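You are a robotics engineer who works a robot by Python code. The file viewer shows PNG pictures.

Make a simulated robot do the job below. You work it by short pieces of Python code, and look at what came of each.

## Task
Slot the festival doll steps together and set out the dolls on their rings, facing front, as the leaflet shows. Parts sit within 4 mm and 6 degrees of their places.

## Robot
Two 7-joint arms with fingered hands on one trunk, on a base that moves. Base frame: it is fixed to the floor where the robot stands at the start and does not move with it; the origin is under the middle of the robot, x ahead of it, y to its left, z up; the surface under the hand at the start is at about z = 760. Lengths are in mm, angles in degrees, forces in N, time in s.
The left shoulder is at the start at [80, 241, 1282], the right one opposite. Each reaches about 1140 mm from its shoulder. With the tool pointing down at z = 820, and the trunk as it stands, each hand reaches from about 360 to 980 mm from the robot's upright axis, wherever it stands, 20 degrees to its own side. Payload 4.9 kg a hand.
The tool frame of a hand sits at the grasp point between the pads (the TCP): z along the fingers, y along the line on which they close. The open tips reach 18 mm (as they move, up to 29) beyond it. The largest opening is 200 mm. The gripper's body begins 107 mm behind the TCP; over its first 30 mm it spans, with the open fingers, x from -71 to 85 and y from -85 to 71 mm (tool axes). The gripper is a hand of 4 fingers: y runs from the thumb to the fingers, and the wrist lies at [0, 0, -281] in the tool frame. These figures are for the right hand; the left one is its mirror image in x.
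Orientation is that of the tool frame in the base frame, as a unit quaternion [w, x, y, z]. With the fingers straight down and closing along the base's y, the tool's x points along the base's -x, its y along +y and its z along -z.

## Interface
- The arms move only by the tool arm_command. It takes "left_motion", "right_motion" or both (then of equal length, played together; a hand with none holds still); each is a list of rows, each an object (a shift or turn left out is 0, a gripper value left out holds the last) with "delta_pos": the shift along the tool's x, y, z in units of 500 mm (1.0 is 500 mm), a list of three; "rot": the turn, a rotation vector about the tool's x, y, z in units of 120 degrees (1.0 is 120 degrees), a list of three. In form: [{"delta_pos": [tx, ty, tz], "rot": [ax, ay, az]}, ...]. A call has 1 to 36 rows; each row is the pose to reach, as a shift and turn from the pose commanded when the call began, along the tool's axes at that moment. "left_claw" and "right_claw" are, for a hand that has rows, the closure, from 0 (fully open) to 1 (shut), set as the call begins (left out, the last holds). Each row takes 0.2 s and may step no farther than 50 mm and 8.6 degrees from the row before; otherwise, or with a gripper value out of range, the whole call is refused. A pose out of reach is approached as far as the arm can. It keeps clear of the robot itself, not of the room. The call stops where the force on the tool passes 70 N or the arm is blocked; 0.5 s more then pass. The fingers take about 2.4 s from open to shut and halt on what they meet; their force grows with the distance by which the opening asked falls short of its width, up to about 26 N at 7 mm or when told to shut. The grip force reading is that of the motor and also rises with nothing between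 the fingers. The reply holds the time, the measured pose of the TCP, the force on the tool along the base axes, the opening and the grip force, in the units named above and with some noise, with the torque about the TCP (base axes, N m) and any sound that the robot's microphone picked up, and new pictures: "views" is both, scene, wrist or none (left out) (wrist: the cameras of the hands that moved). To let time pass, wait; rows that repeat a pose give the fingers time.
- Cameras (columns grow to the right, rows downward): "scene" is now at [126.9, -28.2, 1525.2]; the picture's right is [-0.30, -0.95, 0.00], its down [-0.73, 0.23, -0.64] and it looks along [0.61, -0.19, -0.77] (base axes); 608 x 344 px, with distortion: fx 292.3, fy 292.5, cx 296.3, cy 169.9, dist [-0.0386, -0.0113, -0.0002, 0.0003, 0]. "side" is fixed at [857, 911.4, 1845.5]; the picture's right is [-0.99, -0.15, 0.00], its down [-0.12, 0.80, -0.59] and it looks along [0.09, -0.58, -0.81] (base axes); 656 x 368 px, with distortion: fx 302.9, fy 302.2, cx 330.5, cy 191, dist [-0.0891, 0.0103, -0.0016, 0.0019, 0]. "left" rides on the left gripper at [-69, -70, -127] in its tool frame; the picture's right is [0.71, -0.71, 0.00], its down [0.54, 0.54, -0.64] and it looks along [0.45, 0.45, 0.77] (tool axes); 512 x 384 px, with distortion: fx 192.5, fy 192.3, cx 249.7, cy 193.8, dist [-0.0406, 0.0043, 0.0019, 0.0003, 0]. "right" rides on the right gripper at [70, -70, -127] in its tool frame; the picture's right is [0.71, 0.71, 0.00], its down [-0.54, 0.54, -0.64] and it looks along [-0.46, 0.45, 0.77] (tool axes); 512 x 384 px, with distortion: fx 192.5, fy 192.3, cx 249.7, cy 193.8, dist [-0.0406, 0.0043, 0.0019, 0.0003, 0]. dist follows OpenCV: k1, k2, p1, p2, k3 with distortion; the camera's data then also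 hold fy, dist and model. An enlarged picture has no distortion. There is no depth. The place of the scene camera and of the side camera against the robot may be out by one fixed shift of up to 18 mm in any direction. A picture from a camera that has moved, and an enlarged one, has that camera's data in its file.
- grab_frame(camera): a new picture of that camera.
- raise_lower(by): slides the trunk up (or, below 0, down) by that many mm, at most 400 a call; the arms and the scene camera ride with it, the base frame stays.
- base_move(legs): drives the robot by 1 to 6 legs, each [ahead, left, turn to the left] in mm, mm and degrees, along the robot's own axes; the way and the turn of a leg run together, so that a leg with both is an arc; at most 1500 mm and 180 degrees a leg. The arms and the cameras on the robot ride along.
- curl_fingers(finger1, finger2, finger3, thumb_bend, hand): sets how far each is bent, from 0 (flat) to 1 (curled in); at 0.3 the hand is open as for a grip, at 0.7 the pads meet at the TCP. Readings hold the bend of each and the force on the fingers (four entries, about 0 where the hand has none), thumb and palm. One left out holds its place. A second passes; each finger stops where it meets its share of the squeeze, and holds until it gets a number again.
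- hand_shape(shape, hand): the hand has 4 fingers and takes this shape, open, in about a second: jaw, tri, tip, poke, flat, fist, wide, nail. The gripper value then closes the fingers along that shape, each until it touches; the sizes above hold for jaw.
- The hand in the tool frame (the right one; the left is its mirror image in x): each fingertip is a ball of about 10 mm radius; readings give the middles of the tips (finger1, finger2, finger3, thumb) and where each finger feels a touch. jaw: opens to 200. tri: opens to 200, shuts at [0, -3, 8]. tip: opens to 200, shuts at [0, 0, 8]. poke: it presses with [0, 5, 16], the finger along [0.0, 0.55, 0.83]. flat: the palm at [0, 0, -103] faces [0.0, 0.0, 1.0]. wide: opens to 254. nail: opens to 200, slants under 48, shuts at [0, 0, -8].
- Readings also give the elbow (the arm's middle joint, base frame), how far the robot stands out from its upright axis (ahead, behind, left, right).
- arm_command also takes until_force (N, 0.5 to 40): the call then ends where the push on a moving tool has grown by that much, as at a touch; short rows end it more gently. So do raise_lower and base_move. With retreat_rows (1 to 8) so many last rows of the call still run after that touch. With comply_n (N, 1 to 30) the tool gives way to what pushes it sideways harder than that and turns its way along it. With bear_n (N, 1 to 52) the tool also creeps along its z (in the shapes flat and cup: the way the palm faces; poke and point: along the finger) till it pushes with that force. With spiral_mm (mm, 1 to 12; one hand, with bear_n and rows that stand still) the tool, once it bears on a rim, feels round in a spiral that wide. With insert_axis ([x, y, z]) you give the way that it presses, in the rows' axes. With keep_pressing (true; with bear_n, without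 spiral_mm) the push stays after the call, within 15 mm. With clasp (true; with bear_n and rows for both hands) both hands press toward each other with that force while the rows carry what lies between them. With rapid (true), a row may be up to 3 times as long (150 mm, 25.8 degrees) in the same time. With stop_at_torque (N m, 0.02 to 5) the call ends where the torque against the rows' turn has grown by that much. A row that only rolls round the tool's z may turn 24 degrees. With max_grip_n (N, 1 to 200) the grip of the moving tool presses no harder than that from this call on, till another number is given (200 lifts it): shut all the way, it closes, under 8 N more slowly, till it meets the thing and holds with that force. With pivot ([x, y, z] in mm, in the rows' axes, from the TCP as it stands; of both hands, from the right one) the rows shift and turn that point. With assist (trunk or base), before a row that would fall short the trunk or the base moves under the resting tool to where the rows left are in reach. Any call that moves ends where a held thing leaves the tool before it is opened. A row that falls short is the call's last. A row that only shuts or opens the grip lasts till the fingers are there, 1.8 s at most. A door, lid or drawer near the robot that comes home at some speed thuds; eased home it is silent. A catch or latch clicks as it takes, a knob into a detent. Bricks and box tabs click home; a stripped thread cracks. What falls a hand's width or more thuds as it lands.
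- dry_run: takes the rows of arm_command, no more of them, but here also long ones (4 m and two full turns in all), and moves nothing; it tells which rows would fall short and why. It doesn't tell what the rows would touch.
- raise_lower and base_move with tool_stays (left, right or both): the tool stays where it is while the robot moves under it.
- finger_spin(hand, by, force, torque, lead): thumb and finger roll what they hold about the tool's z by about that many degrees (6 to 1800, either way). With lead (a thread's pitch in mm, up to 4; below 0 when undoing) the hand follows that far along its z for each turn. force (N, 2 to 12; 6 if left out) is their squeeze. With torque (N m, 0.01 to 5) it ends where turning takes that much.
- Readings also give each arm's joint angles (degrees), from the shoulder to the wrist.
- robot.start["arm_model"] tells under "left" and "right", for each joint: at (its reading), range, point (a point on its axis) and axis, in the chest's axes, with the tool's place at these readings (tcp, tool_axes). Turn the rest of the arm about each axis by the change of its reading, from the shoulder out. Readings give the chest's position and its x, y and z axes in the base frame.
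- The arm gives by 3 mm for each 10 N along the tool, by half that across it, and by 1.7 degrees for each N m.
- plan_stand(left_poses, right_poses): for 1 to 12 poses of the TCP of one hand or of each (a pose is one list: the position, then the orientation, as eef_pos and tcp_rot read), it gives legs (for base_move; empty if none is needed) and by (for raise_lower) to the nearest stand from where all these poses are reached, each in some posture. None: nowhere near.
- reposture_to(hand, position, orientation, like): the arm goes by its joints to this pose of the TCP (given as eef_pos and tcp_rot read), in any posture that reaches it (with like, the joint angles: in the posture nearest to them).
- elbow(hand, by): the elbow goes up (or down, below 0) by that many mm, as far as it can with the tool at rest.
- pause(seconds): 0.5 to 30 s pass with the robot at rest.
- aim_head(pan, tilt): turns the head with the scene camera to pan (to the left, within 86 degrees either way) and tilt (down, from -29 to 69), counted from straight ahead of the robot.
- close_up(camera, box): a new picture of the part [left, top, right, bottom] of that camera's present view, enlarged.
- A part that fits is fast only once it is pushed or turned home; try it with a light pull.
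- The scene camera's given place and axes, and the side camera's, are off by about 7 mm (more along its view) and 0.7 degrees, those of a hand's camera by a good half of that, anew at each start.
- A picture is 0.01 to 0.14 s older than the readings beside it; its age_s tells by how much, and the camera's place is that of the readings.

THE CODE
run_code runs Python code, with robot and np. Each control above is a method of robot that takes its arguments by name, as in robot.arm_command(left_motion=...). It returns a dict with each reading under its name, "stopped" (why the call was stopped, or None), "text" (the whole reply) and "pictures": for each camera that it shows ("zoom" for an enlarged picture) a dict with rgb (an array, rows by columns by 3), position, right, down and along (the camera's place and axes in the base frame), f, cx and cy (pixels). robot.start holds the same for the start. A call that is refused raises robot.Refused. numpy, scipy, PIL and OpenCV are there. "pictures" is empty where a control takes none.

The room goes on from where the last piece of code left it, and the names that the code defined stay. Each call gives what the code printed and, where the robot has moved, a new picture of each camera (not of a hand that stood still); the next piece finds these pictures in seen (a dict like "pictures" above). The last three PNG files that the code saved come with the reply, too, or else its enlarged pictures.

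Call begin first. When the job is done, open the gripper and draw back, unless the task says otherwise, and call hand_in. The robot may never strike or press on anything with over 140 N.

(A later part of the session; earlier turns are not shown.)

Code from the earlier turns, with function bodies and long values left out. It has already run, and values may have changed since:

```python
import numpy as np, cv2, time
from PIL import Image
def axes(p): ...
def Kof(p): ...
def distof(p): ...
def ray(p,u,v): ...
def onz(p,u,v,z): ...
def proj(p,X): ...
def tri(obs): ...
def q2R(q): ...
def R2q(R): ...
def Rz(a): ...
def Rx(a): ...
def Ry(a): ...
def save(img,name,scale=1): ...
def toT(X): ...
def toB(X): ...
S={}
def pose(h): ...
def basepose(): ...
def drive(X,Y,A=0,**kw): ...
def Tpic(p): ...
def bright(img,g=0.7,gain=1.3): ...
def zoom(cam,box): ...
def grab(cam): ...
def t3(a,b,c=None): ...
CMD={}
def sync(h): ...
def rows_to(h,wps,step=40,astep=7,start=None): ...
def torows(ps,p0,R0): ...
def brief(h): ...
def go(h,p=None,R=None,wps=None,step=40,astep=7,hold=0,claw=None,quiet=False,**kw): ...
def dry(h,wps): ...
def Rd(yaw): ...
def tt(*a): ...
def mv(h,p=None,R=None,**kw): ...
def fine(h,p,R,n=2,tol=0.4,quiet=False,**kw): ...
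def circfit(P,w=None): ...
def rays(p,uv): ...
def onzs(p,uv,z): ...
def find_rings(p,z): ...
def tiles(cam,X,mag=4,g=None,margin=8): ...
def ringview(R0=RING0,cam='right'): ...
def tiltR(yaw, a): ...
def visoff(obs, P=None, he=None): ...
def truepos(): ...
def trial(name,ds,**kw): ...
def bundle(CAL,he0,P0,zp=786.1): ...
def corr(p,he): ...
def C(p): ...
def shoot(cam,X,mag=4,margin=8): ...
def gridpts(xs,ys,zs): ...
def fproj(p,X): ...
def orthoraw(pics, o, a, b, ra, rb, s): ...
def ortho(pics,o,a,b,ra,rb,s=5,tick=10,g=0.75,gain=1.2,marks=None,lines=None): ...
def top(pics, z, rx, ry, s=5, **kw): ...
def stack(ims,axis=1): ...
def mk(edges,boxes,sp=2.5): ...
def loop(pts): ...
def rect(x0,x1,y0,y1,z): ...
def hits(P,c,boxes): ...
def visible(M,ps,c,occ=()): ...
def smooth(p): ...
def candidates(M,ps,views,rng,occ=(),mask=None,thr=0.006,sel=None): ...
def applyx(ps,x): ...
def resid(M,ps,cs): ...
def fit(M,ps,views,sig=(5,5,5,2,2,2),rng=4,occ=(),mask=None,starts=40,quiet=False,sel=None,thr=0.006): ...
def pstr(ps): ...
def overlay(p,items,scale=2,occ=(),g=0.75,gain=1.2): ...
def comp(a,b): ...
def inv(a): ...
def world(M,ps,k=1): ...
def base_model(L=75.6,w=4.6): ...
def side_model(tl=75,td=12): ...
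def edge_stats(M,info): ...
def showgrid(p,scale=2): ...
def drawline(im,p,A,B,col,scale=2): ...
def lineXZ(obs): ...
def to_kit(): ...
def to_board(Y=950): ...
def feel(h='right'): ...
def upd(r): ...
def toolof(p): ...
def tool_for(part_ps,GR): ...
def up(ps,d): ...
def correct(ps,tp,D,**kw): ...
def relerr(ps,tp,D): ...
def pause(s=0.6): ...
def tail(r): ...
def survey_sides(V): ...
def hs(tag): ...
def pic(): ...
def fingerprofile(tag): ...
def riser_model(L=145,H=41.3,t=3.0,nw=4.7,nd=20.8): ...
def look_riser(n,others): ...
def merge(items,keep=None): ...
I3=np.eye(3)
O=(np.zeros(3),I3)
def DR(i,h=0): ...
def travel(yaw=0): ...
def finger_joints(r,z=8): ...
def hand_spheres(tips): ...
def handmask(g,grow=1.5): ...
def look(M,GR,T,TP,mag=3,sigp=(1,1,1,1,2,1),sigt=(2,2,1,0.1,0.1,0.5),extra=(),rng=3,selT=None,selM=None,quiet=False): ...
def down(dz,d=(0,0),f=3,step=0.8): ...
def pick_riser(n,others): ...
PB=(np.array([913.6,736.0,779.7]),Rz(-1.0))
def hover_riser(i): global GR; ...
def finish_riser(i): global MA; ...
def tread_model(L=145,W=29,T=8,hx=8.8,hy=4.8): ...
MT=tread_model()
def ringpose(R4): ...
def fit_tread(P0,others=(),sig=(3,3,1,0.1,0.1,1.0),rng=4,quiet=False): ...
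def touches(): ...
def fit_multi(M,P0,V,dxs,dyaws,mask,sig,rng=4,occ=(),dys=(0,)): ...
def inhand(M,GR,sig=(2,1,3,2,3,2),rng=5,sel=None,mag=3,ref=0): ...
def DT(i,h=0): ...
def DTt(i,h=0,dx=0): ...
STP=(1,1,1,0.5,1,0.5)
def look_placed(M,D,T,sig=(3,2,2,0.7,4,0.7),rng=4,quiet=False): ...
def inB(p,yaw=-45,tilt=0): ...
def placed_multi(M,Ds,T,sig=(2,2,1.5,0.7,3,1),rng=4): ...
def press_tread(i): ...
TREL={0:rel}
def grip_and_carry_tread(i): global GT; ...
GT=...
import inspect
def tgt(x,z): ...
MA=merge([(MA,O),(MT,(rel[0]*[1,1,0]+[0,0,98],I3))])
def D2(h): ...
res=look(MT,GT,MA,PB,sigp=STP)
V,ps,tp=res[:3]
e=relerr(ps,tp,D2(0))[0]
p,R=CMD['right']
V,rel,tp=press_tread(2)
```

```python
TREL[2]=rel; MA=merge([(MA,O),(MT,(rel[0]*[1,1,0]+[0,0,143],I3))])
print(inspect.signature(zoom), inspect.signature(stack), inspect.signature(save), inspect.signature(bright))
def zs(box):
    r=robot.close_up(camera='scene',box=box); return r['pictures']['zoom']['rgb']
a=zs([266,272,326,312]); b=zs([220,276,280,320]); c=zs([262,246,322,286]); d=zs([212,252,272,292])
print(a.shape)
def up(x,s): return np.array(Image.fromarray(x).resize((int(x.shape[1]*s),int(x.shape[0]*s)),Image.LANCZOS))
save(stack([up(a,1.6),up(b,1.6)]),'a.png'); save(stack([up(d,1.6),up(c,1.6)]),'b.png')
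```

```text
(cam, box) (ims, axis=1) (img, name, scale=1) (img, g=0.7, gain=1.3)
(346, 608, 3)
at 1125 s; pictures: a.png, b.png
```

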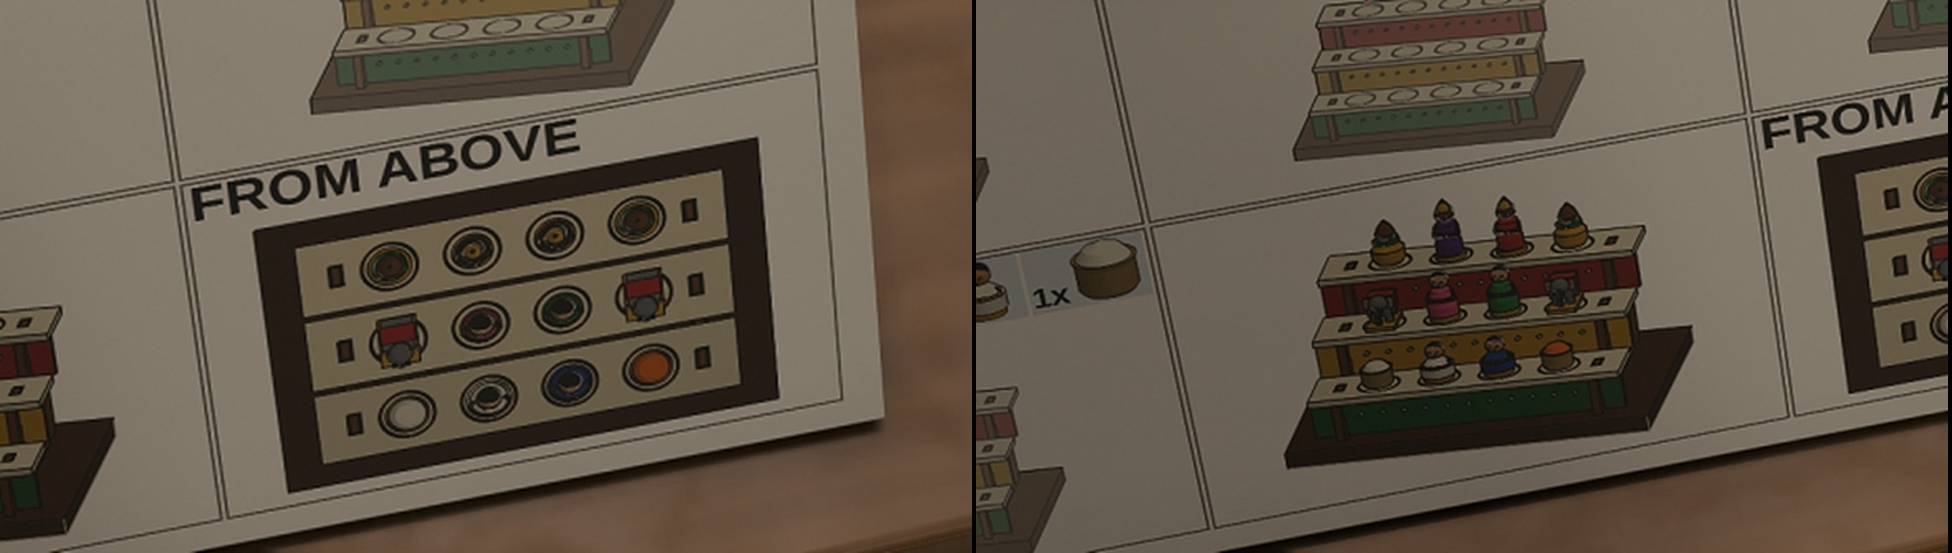

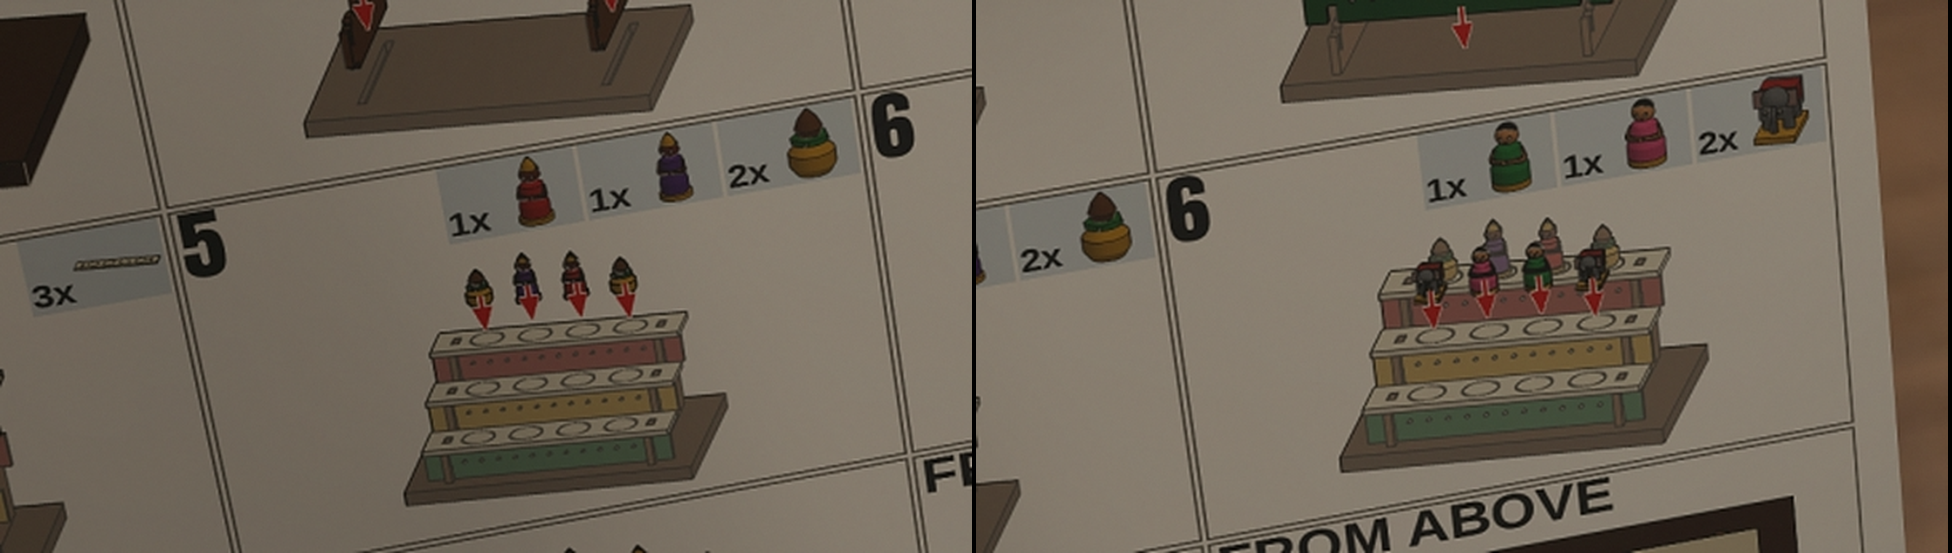

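```python
sync('right')
go('right',wps=[([900,680,1080],Rd(-45)),([690,515,1000],Rd(-45))],step=25,hold=2,claw=0.0)
go('right',[700,515,930],Rd(-45),step=10,hold=3)
pts=np.array([[x,y,z] for x in np.arange(555,760,40) for y in np.arange(370,670,40) for z in (768,830)],float)
V1=shoot('right',pts,4); print(len(V1))
save(top(V1,768,(540,780),(350,680),s=4),'a.png')
print({k:(v if k!='rgb' else v.shape) for k,v in V1[0].items()})
```

```text
r p=[ 691.33  512.13 1001.5 ] zyx=[-44.84   0.16  -0.2 ] F=[ 0.33 -0.62  0.7 ] M=[0.   0.02 0.01] w=199.9 g=0.0
r p=[704.86 511.52 929.7 ] zyx=[-44.93   0.19  -0.31] F=[-0.76 -1.13  0.4 ] M=[ 0.03 -0.02 -0.01] w=199.9 g=0.1
10
{'position': array([ 602.16,  512.11, 1056.03]), 'right': array([ 0.01,  1.  , -0.01]), 'down': array([ 0.77, -0.  ,  0.64]), 'along': array([ 0.64, -0.01, -0.77]), 'f': 192.5, 'cx': 249.7, 'cy': 193.8, 'fy': 192.3, 'dist': array([-0.04,  0.  ,  0.  ,  0.  ,  0.  ]), 'model': 'radial', 'age_s': 0.044, 'rgb': (384, 512, 3), 'cam': 'right', 'tool': (array([704.86, 511.52, 929.7 ]), array([[-0.71,  0.71, -0.  ],
       [ 0.71,  0.71, -0.01],
       [-0.  , -0.01, -1.  ]])), 'corrected': True}
at 1133 s; pictures: scene, right, side, a.png
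```

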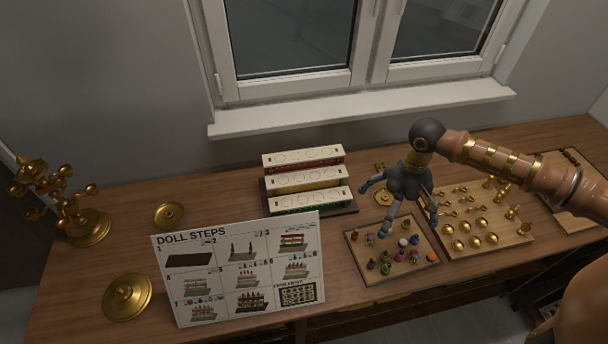

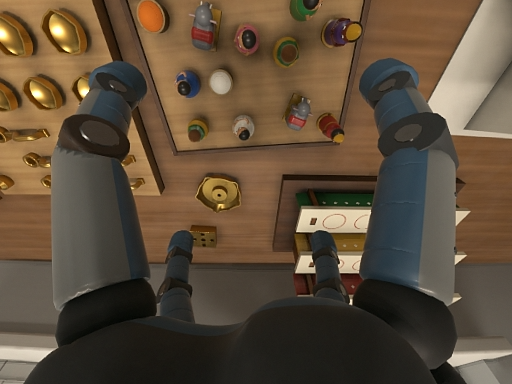

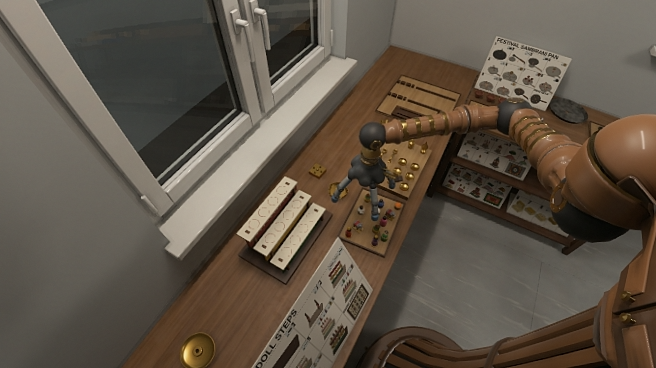

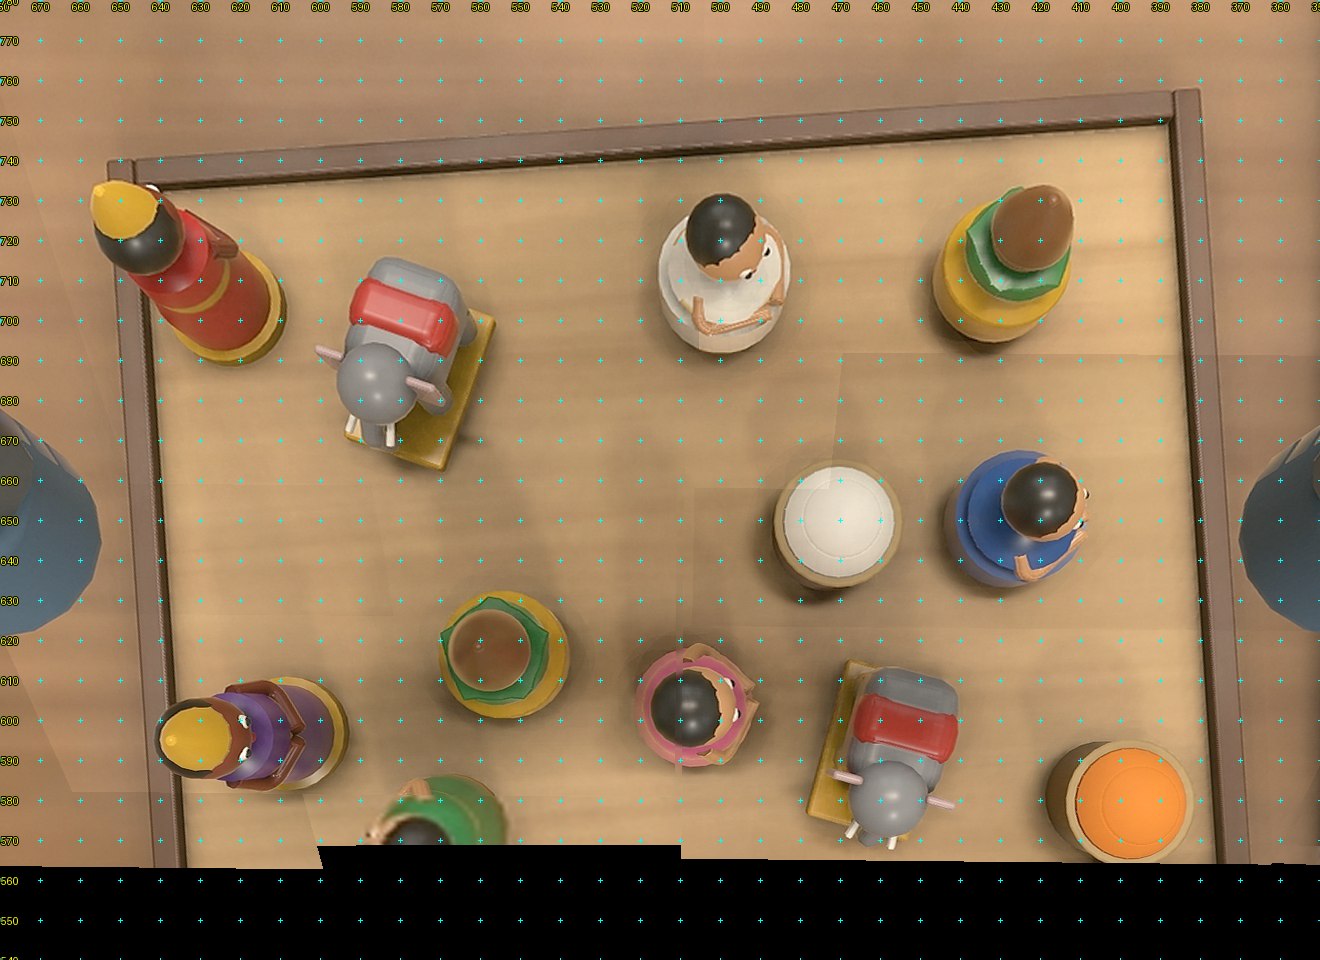

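```python
go('right',[640,515,1060],Rd(0),step=20,hold=1)
upd(robot.aim_head(pan=-38,tilt=35))
r=robot.hand_shape(shape='poke',hand='right'); upd(r); print(r['text'])
pause(1); feel()
def handpic(cams=('scene','side')):
    p,R=pose('right'); out=[]
    for cam in cams:
        g=grab(cam); X=np.array([p+R@np.array([x,y,z]) for x in(-120,120) for y in(-120,120) for z in(-150,30)])
        uv=proj(g,X); lo=uv.min(0); hi=uv.max(0); H,W=g['rgb'].shape[:2]
        box=[int(max(0,lo[0])),int(max(0,lo[1])),int(min(W,hi[0])),int(min(H,hi[1]))]
        z=robot.close_up(camera=cam,box=box)['pictures']['zoom']['rgb']; out.append(up(bright(z),500/z.shape[0]))
    return stack(out)
save(handpic(),'a.png')
```

```text
r p=[ 644.3  513.  1059.6] zyx=[-0.15  0.07 -0.25] F=[0.09 0.03 1.1 ] M=[-0.01  0.01  0.  ] w=199.9 g=0.1
time_s: 1137.8
left_eef_pos: [928.6, 1153.2, 1182.5]
left_tcp_rot: [-0.002, 0.174, 0.985, 0.0]
left_force: [0.0, -1.2, 0.0]
left_ft_torque: [-0.01, 0.0, 0.0]
left_gripper_width: 0.1
left_finger_force: 0.1
left_shape: fist
left_bend: [1.0, 0.99, 1.0, 1.0]
left_finger forces: [0.0, 0.0, 0.0, 0.1, 0.1, 0.0]
left_fingertips: [[23.6, -0.3, -106.8], [-13.2, -25.7, -55.1], [-14.3, -2.6, -63.5], [0.2, -6.9, -76.8]]
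left_joint angles: [106.5, 74.0, -76.1, 145.4, 92.0, -111.0, 127.3]
left_elbow: [680.2, 1454.9, 1318.2]
right_eef_pos: [780.7, 261.7, 1059.8]
right_tcp_rot: [-0.001, 0.176, 0.984, -0.002]
right_force: [0.4, 0.8, -1.0]
right_ft_torque: [0.01, 0.03, -0.02]
right_gripper_width: 0.0
right_finger_force: 0.1
right_shape: poke
right_bend: [0.75, 0.75, 0.75, 0.84]
right_finger forces: [0.0, 0.0, 0.0, 0.0, 0.0, 0.0]
right_fingertips: [[31.9, -0.3, -33.6], [0.0, 32.6, -36.3], [-32.2, -0.3, -35.3], [0.3, 0.0, 6.8]]
right_joint angles: [84.0, 84.3, -99.3, 127.3, 79.6, -86.2, -45.6]
right_elbow: [385.1, 134.2, 1376.5]
trunk travel left (down, up): [-444.0, 396.0]
robot x, y, heading: [455.6, 825.0, -20.2]
stands out: [599.0, 300.0, 753.0, 760.0]
chest position: [462.3, 824.7, 1428.9]
chest axes: [[0.9401, -0.3408, -0.002], [0.3408, 0.9401, 0.0], [0.0019, -0.0007, 1.0]]
head pan, tilt: [-37.9, 35.1]
r p=[ 644.08  513.03 1059.7 ] zyx=[-0.28  0.07 -0.25] F=[-0.72 -0.37 -0.1 ] M=[ 0.02 -0.02  0.  ] w=0.0 g=0.1 tips [[34.4, -0.2, -38.5], [0.0, 34.6, -38.9], [-34.7, 0.2, -38.0], [0.8, 0.2, 7.4]] ff [0.0, 0.0, 0.0, 0.1, 0.1, 0.0] touch None
at 1139 s; pictures: scene, right, side, a.png
```

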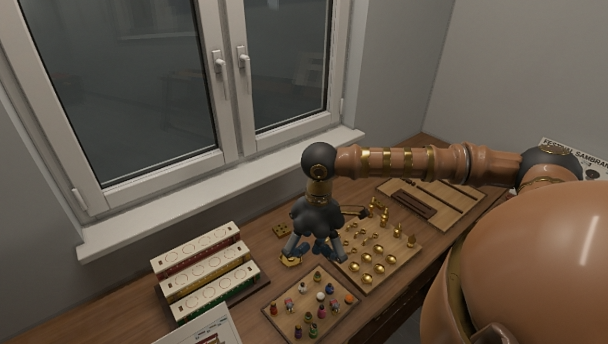

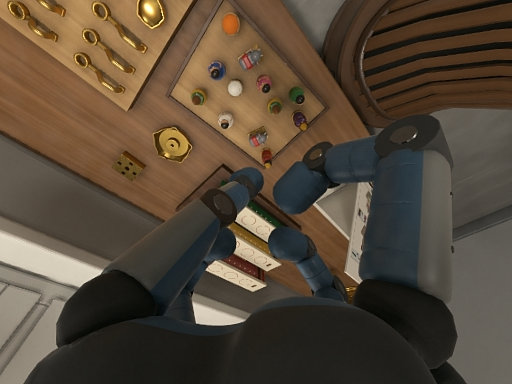

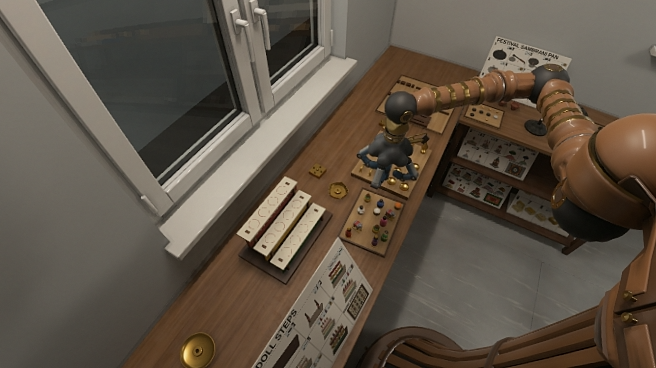

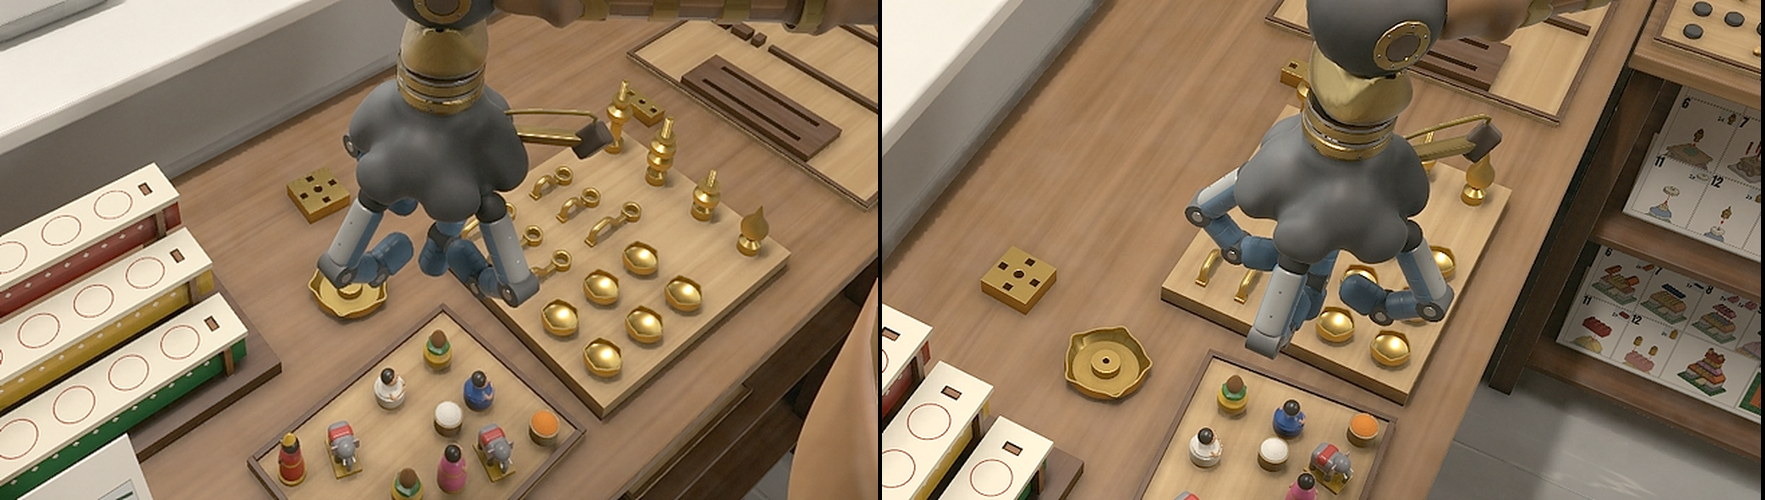

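```python
def curl(show=True,**kw):
    t0=S['time_s'] if 'time_s' in S else 0
    r=robot.curl_fingers(hand='right',**kw); upd(r)
    if show: print(kw,'dt %.1f'%(r['time_s']-t0),'bend',r['right_bend'],'tips',r['right_fingertips'],'ff',r['right_finger forces'],'w',r['right_gripper_width'],r['stopped'])
    return r
r=curl(finger2=0.5,thumb_bend=0.5); print(r['text'][:300])
pause(1); feel()
for b in (0.55,0.6,0.63,0.66):
    curl(finger2=b,thumb_bend=b); pause(1); feel()
save(handpic(),'a.png')
```

```text
{'finger2': 0.5, 'thumb_bend': 0.5} dt 1.3 bend [0.75, 0.77, 0.75, 0.82] tips [[34.4, -0.2, -38.5], [0.5, 28.5, -35.3], [-34.7, 0.2, -38.0], [-0.8, -10.8, 11.9]] ff [0.0, 0.0, 0.0, 0.0, 0.0, 0.0] w 46.6 None
time_s: 1140.1
left_eef_pos: [928.6, 1153.2, 1182.5]
left_tcp_rot: [-0.002, 0.174, 0.985, 0.0]
left_force: [1.0, 0.2, 0.4]
left_mean force: [0.05, 0.02, -0.01]
left_ft_torque: [0.01, 0.0, -0.01]
left_gripper_width: 0.1
left_finger_force: 0.1
left_shape: fist
left_bend: [1.0, 0.99, 1.0, 1.0]
left_fin
r p=[ 644.08  513.03 1059.7 ] zyx=[-0.28  0.07 -0.25] F=[0.59 0.43 0.5 ] M=[-0.01  0.04 -0.02] w=51.5 g=0.1 tips [[34.4, -0.2, -38.5], [-0.2, 27.8, -33.0], [-34.7, 0.2, -38.0], [0.1, -19.1, 14.8]] ff [0.0, 0.0, 0.1, 0.1, 0.0, 0.1] touch None
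{'finger2': 0.55, 'thumb_bend': 0.55} dt 1.3 bend [0.75, 0.77, 0.75, 0.71] tips [[34.4, -0.2, -38.5], [-0.4, 23.0, -30.1], [-34.7, 0.2, -38.0], [0.1, -31.7, 19.4]] ff [0.0, 0.0, 0.0, 0.0, 0.0, 0.0] w 59.1 None
r p=[ 644.08  513.03 1059.7 ] zyx=[-0.28  0.07 -0.25] F=[-0.35  0.09 -0.5 ] M=[0.03 0.02 0.02] w=63.8 g=0.1 tips [[34.4, -0.2, -38.5], [-0.1, 20.8, -28.9], [-34.7, 0.2, -38.0], [0.6, -40.5, 18.3]] ff [0.0, 0.0, 0.0, 0.0, 0.0, 0.0] touch None
{'finger2': 0.6, 'thumb_bend': 0.6} dt 1.3 bend [0.75, 0.79, 0.75, 0.31] tips [[34.4, -0.2, -38.5], [-0.1, 15.2, -28.5], [-34.7, 0.2, -38.0], [0.6, -55.2, 19.3]] ff [0.1, 0.1, 0.0, 0.0, 0.1, 0.0] w 71.1 None
r p=[ 644.08  513.03 1059.7 ] zyx=[-0.28  0.07 -0.25] F=[-0.03  0.09  0.3 ] M=[ 0.03 -0.01  0.02] w=77.0 g=0.0 tips [[34.4, -0.2, -38.5], [0.8, 11.8, -26.3], [-34.7, 0.2, -38.0], [0.0, -62.5, 19.0]] ff [0.0, 0.0, 0.0, 0.1, 0.0, 0.0] touch None
{'finger2': 0.63, 'thumb_bend': 0.63} dt 1.3 bend [0.75, 0.81, 0.75, 0.3] tips [[34.4, -0.2, -38.5], [-0.1, 5.7, -25.7], [-34.7, 0.2, -38.0], [0.4, -52.1, 20.2]] ff [0.1, 0.0, 0.0, 0.0, 0.1, 0.1] w 69.8 None
r p=[ 644.08  513.03 1059.7 ] zyx=[-0.28  0.07 -0.25] F=[-0.34 -0.23  0.1 ] M=[0.02 0.02 0.01] w=69.8 g=0.1 tips [[34.4, -0.2, -38.5], [-0.1, 5.4, -22.8], [-34.7, 0.2, -38.0], [0.4, -52.1, 20.2]] ff [0.0, 0.0, 0.0, 0.1, 0.1, 0.0] touch None
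{'finger2': 0.66, 'thumb_bend': 0.66} dt 1.3 bend [0.75, 0.81, 0.75, 0.7] tips [[34.4, -0.2, -38.5], [-0.7, 0.7, -22.0], [-34.7, 0.2, -38.0], [0.7, -36.4, 17.2]] ff [0.0, 0.0, 0.0, 0.1, 0.1, 0.0] w 60.0 None
r p=[ 644.08  513.03 1059.7 ] zyx=[-0.28  0.07 -0.25] F=[-0.38 -0.14 -0.7 ] M=[0.   0.   0.02] w=57.1 g=0.2 tips [[34.4, -0.2, -38.5], [0.1, 0.6, -19.5], [-34.7, 0.2, -38.0], [-0.3, -32.1, 16.0]] ff [0.0, 0.0, 0.1, 0.1, 0.0, 0.0] touch None
at 1150 s; pictures: scene, right, side, a.png
```

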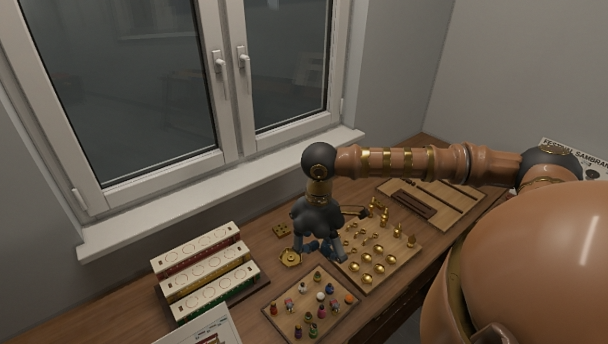

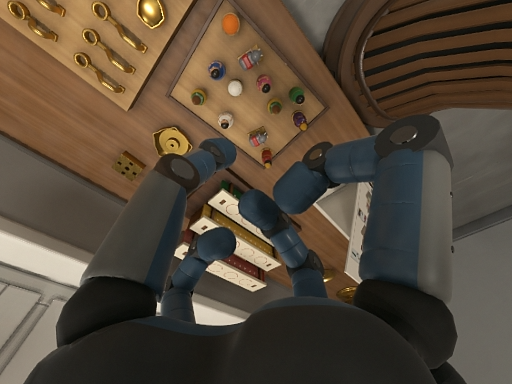

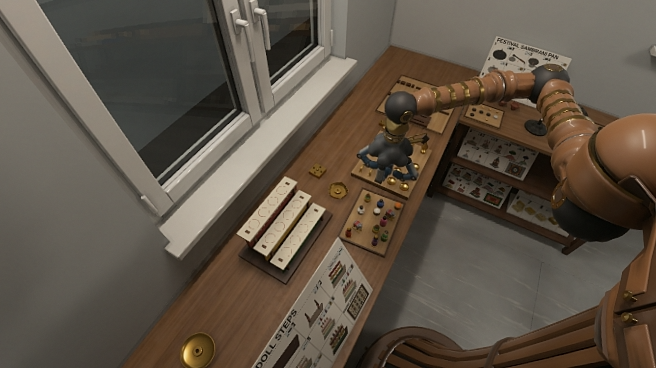

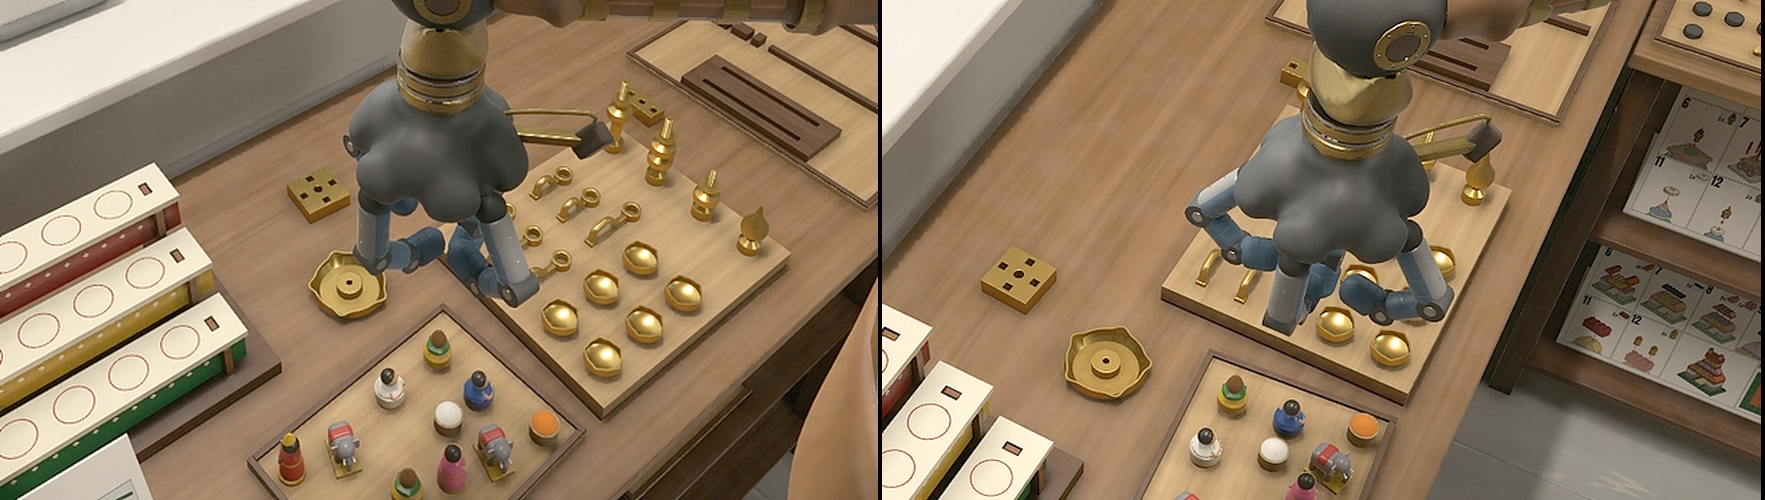

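```python
def tips(n=1):
    T=[]
    for i in range(n):
        r=robot.pause(seconds=0.5); upd(r); T.append(r['right_fingertips'])
    return np.mean(T,0)
for k in range(4):
    pause(2); print(S['right_bend'],S['right_fingertips'],S['right_finger forces'])
curl(finger2=0.55,thumb_bend=0.55)
for k in range(5):
    pause(2); print(S['right_bend'],S['right_fingertips'],S['right_finger forces'])
save(handpic(),'a.png')
```

```text
[0.75, 0.79, 0.75, 0.7] [[34.4, -0.2, -38.5], [0.1, 1.9, -13.5], [-34.7, 0.2, -38.0], [-0.3, -32.1, 16.0]] [0.0, 0.0, 0.0, 0.0, 0.0, 0.0]
[0.75, 0.76, 0.75, 0.7] [[34.4, -0.2, -38.5], [-0.4, 5.3, -8.6], [-34.7, 0.2, -38.0], [0.4, -31.8, 15.8]] [0.0, 0.0, 0.0, 0.1, 0.1, 0.1]
[0.75, 0.74, 0.75, 0.7] [[34.4, -0.2, -38.5], [0.2, 8.2, -5.0], [-34.7, 0.2, -38.0], [0.4, -31.8, 15.8]] [0.1, 0.1, 0.0, 0.1, 0.1, 0.0]
[0.75, 0.72, 0.75, 0.7] [[34.4, -0.2, -38.5], [-0.4, 11.7, 0.4], [-34.7, 0.2, -38.0], [0.4, -31.8, 15.8]] [0.0, 0.0, 0.0, 0.1, 0.1, 0.0]
{'finger2': 0.55, 'thumb_bend': 0.55} dt 1.3 bend [0.75, 0.69, 0.75, 0.33] tips [[34.4, -0.2, -38.5], [0.0, 19.1, 2.0], [-34.7, 0.2, -38.0], [-0.3, -42.0, 16.8]] ff [0.0, 0.1, 0.1, 0.0, 0.1, 0.1] w 62.6 None
[0.75, 0.61, 0.75, 0.56] [[34.4, -0.2, -38.5], [0.3, 33.1, 6.3], [-34.7, 0.2, -38.0], [0.7, -60.1, 14.4]] [0.1, 0.0, 0.0, 0.0, 0.0, 0.0]
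[0.75, 0.55, 0.75, 0.55] [[34.4, -0.2, -38.5], [0.5, 47.1, 7.8], [-34.7, 0.2, -38.0], [-0.2, -47.7, 8.3]] [0.0, 0.0, 0.0, 0.0, 0.1, 0.0]
[0.75, 0.55, 0.75, 0.55] [[34.4, -0.2, -38.5], [0.5, 47.1, 7.8], [-34.7, 0.2, -38.0], [-0.2, -47.7, 8.3]] [0.0, 0.0, 0.1, 0.0, 0.0, 0.1]
[0.75, 0.55, 0.75, 0.55] [[34.4, -0.2, -38.5], [0.5, 47.1, 7.8], [-34.7, 0.2, -38.0], [-0.2, -47.7, 8.3]] [0.1, 0.0, 0.0, 0.1, 0.1, 0.1]
[0.75, 0.55, 0.75, 0.55] [[34.4, -0.2, -38.5], [0.5, 47.1, 7.8], [-34.7, 0.2, -38.0], [-0.2, -47.7, 8.3]] [0.1, 0.0, 0.0, 0.0, 0.1, 0.0]
at 1170 s; pictures: scene, right, side, a.png
```

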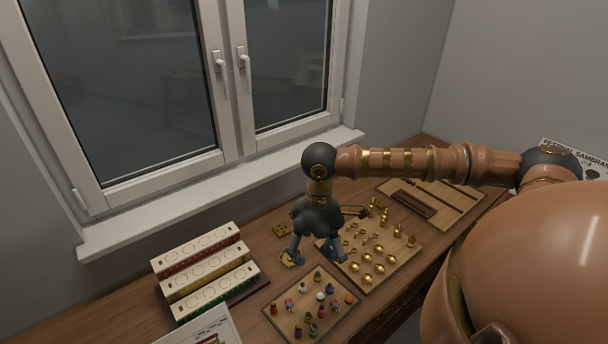

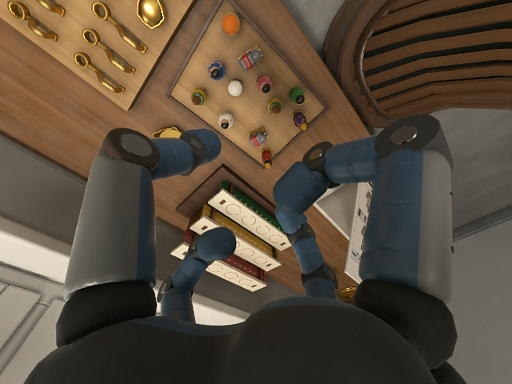

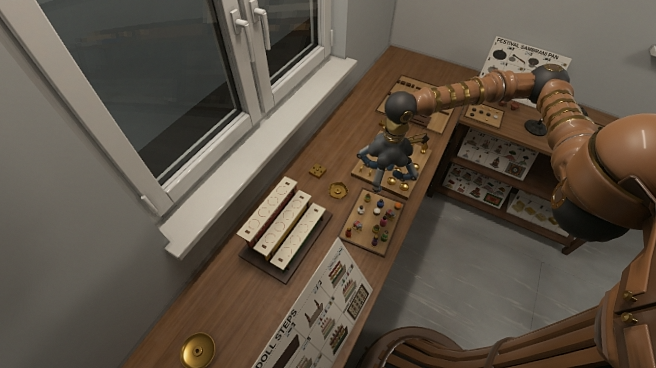

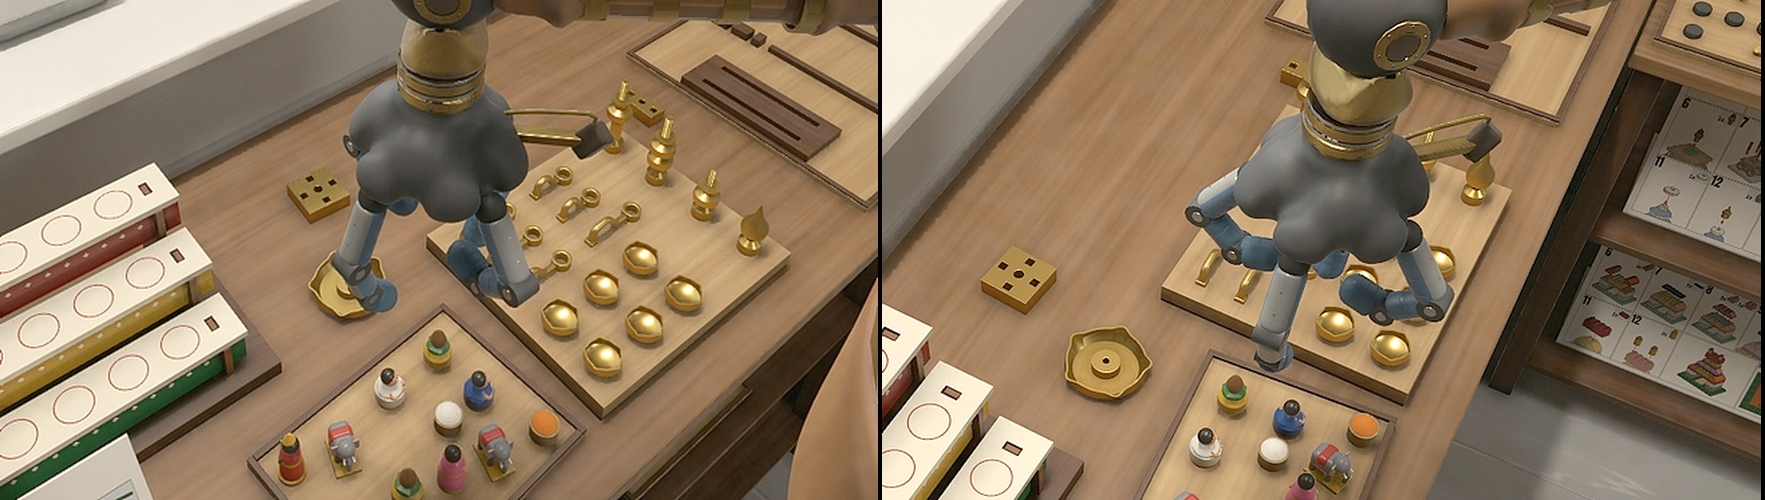

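```python
curl(finger1=1.0)
for k in range(9):
    pause(2); print(S['right_bend'],S['right_fingertips'],S['right_finger forces'])
a=handpic()
curl(finger3=1.0)
for k in range(9):
    pause(2); print(S['right_bend'],S['right_fingertips'],S['right_finger forces'])
save(stack([a,handpic()],0),'a.png')
```

```text
{'finger1': 1.0} dt 1.3 bend [0.76, 0.55, 0.75, 0.55] tips [[29.0, 0.7, -35.8], [0.5, 47.1, 7.8], [-34.7, 0.2, -38.0], [-0.2, -47.7, 8.3]] ff [0.1, 0.1, 0.0, 0.0, 0.0, 0.0] w 55.8 None
[0.79, 0.55, 0.75, 0.55] [[19.6, 0.2, -31.7], [0.5, 47.1, 7.8], [-34.7, 0.2, -38.0], [-0.2, -47.7, 8.3]] [0.1, 0.0, 0.1, 0.1, 0.0, 0.0]
[0.82, 0.55, 0.75, 0.55] [[9.7, -0.1, -32.5], [0.5, 47.1, 7.8], [-34.7, 0.2, -38.0], [-0.2, -47.7, 8.3]] [0.0, 0.0, 0.0, 0.0, 0.0, 0.0]
[0.85, 0.55, 0.75, 0.55] [[0.1, -0.3, -31.6], [0.5, 47.1, 7.8], [-34.7, 0.2, -38.0], [-0.3, -46.8, 8.0]] [0.0, 0.0, 0.1, 0.1, 0.0, 0.0]
[0.89, 0.55, 0.75, 0.55] [[-10.9, -0.2, -37.1], [0.5, 47.1, 7.8], [-34.7, 0.2, -38.0], [-0.3, -46.8, 8.0]] [0.1, 0.1, 0.1, 0.0, 0.0, 0.0]
[0.94, 0.55, 0.74, 0.55] [[-18.6, -0.1, -46.1], [0.5, 47.1, 7.8], [-36.5, -0.3, -38.2], [0.2, -41.2, 5.2]] [0.0, 0.0, 0.0, 0.0, 0.0, 0.0]
[0.99, 0.55, 0.75, 0.55] [[-24.0, -0.2, -55.7], [0.5, 47.1, 7.8], [-35.0, -0.3, -37.9], [0.2, -41.2, 5.2]] [0.0, 0.1, 0.0, 0.0, 0.0, 0.0]
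[1.0, 0.55, 0.75, 0.55] [[-25.9, -0.8, -57.0], [0.5, 47.1, 7.8], [-35.0, -0.3, -37.9], [0.2, -41.2, 5.2]] [0.0, 0.0, 0.1, 0.1, 0.0, 0.0]
[1.0, 0.55, 0.75, 0.55] [[-25.9, -0.8, -57.0], [0.5, 47.1, 7.8], [-35.0, -0.3, -37.9], [0.2, -41.2, 5.2]] [0.0, 0.0, 0.0, 0.0, 0.1, 0.0]
[1.0, 0.55, 0.75, 0.55] [[-25.9, -0.8, -57.0], [0.5, 47.1, 7.8], [-35.0, -0.3, -37.9], [0.2, -41.2, 5.2]] [0.1, 0.0, 0.0, 0.0, 0.0, 0.1]
{'finger3': 1.0} dt 1.3 bend [1.0, 0.55, 0.76, 0.55] tips [[-25.9, -0.8, -57.0], [0.5, 47.1, 7.8], [-29.4, 0.0, -34.8], [0.2, -41.2, 5.2]] ff [0.0, 0.0, 0.1, 0.1, 0.1, 0.0] w 64.5 None
[1.0, 0.55, 0.78, 0.55] [[-25.9, -0.8, -57.0], [0.5, 47.1, 7.8], [-21.4, -0.1, -32.5], [0.2, -41.2, 5.2]] [0.0, 0.1, 0.1, 0.0, 0.0, 0.1]
[1.0, 0.55, 0.79, 0.55] [[-25.9, -0.8, -57.0], [0.5, 47.1, 7.8], [-15.0, 0.3, -26.6], [0.2, -41.2, 5.2]] [0.0, 0.1, 0.0, 0.1, 0.1, 0.1]
[1.0, 0.55, 0.79, 0.55] [[-25.9, -0.8, -57.0], [0.5, 47.1, 7.8], [-8.9, 0.4, -23.8], [0.6, -46.6, 7.6]] [0.0, 0.0, 0.1, 0.1, 0.0, 0.0]
[1.0, 0.55, 0.8, 0.55] [[-26.1, -0.2, -58.0], [0.5, 47.1, 7.8], [-7.3, 0.4, -23.4], [0.6, -46.6, 7.6]] [0.1, 0.0, 0.1, 0.0, 0.0, 0.0]
[1.0, 0.55, 0.8, 0.55] [[-26.1, -0.2, -58.0], [0.5, 47.1, 7.8], [-7.3, 0.4, -23.4], [0.6, -46.6, 7.6]] [0.0, 0.0, 0.0, 0.0, 0.1, 0.0]
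[1.0, 0.55, 0.8, 0.55] [[-26.1, -0.2, -58.0], [0.5, 47.1, 7.8], [-7.3, 0.4, -23.4], [0.6, -46.6, 7.6]] [0.0, 0.0, 0.1, 0.0, 0.1, 0.0]
[1.0, 0.55, 0.8, 0.55] [[-26.1, -0.2, -58.0], [0.5, 47.1, 7.8], [-7.3, 0.4, -23.4], [0.6, -46.6, 7.6]] [0.1, 0.0, 0.0, 0.0, 0.0, 0.1]
[1.0, 0.55, 0.8, 0.55] [[-26.1, -0.2, -58.0], [0.5, 47.1, 7.8], [-7.3, 0.4, -23.4], [0.6, -46.6, 7.6]] [0.0, 0.0, 0.0, 0.1, 0.0, 0.1]
[1.0, 0.55, 0.8, 0.55] [[-26.1, -0.2, -58.0], [0.5, 47.1, 7.8], [-7.3, 0.4, -23.4], [0.6, -46.6, 7.6]] [0.1, 0.0, 0.1, 0.0, 0.0, 0.1]
at 1208 s; pictures: scene, right, side, a.png
```

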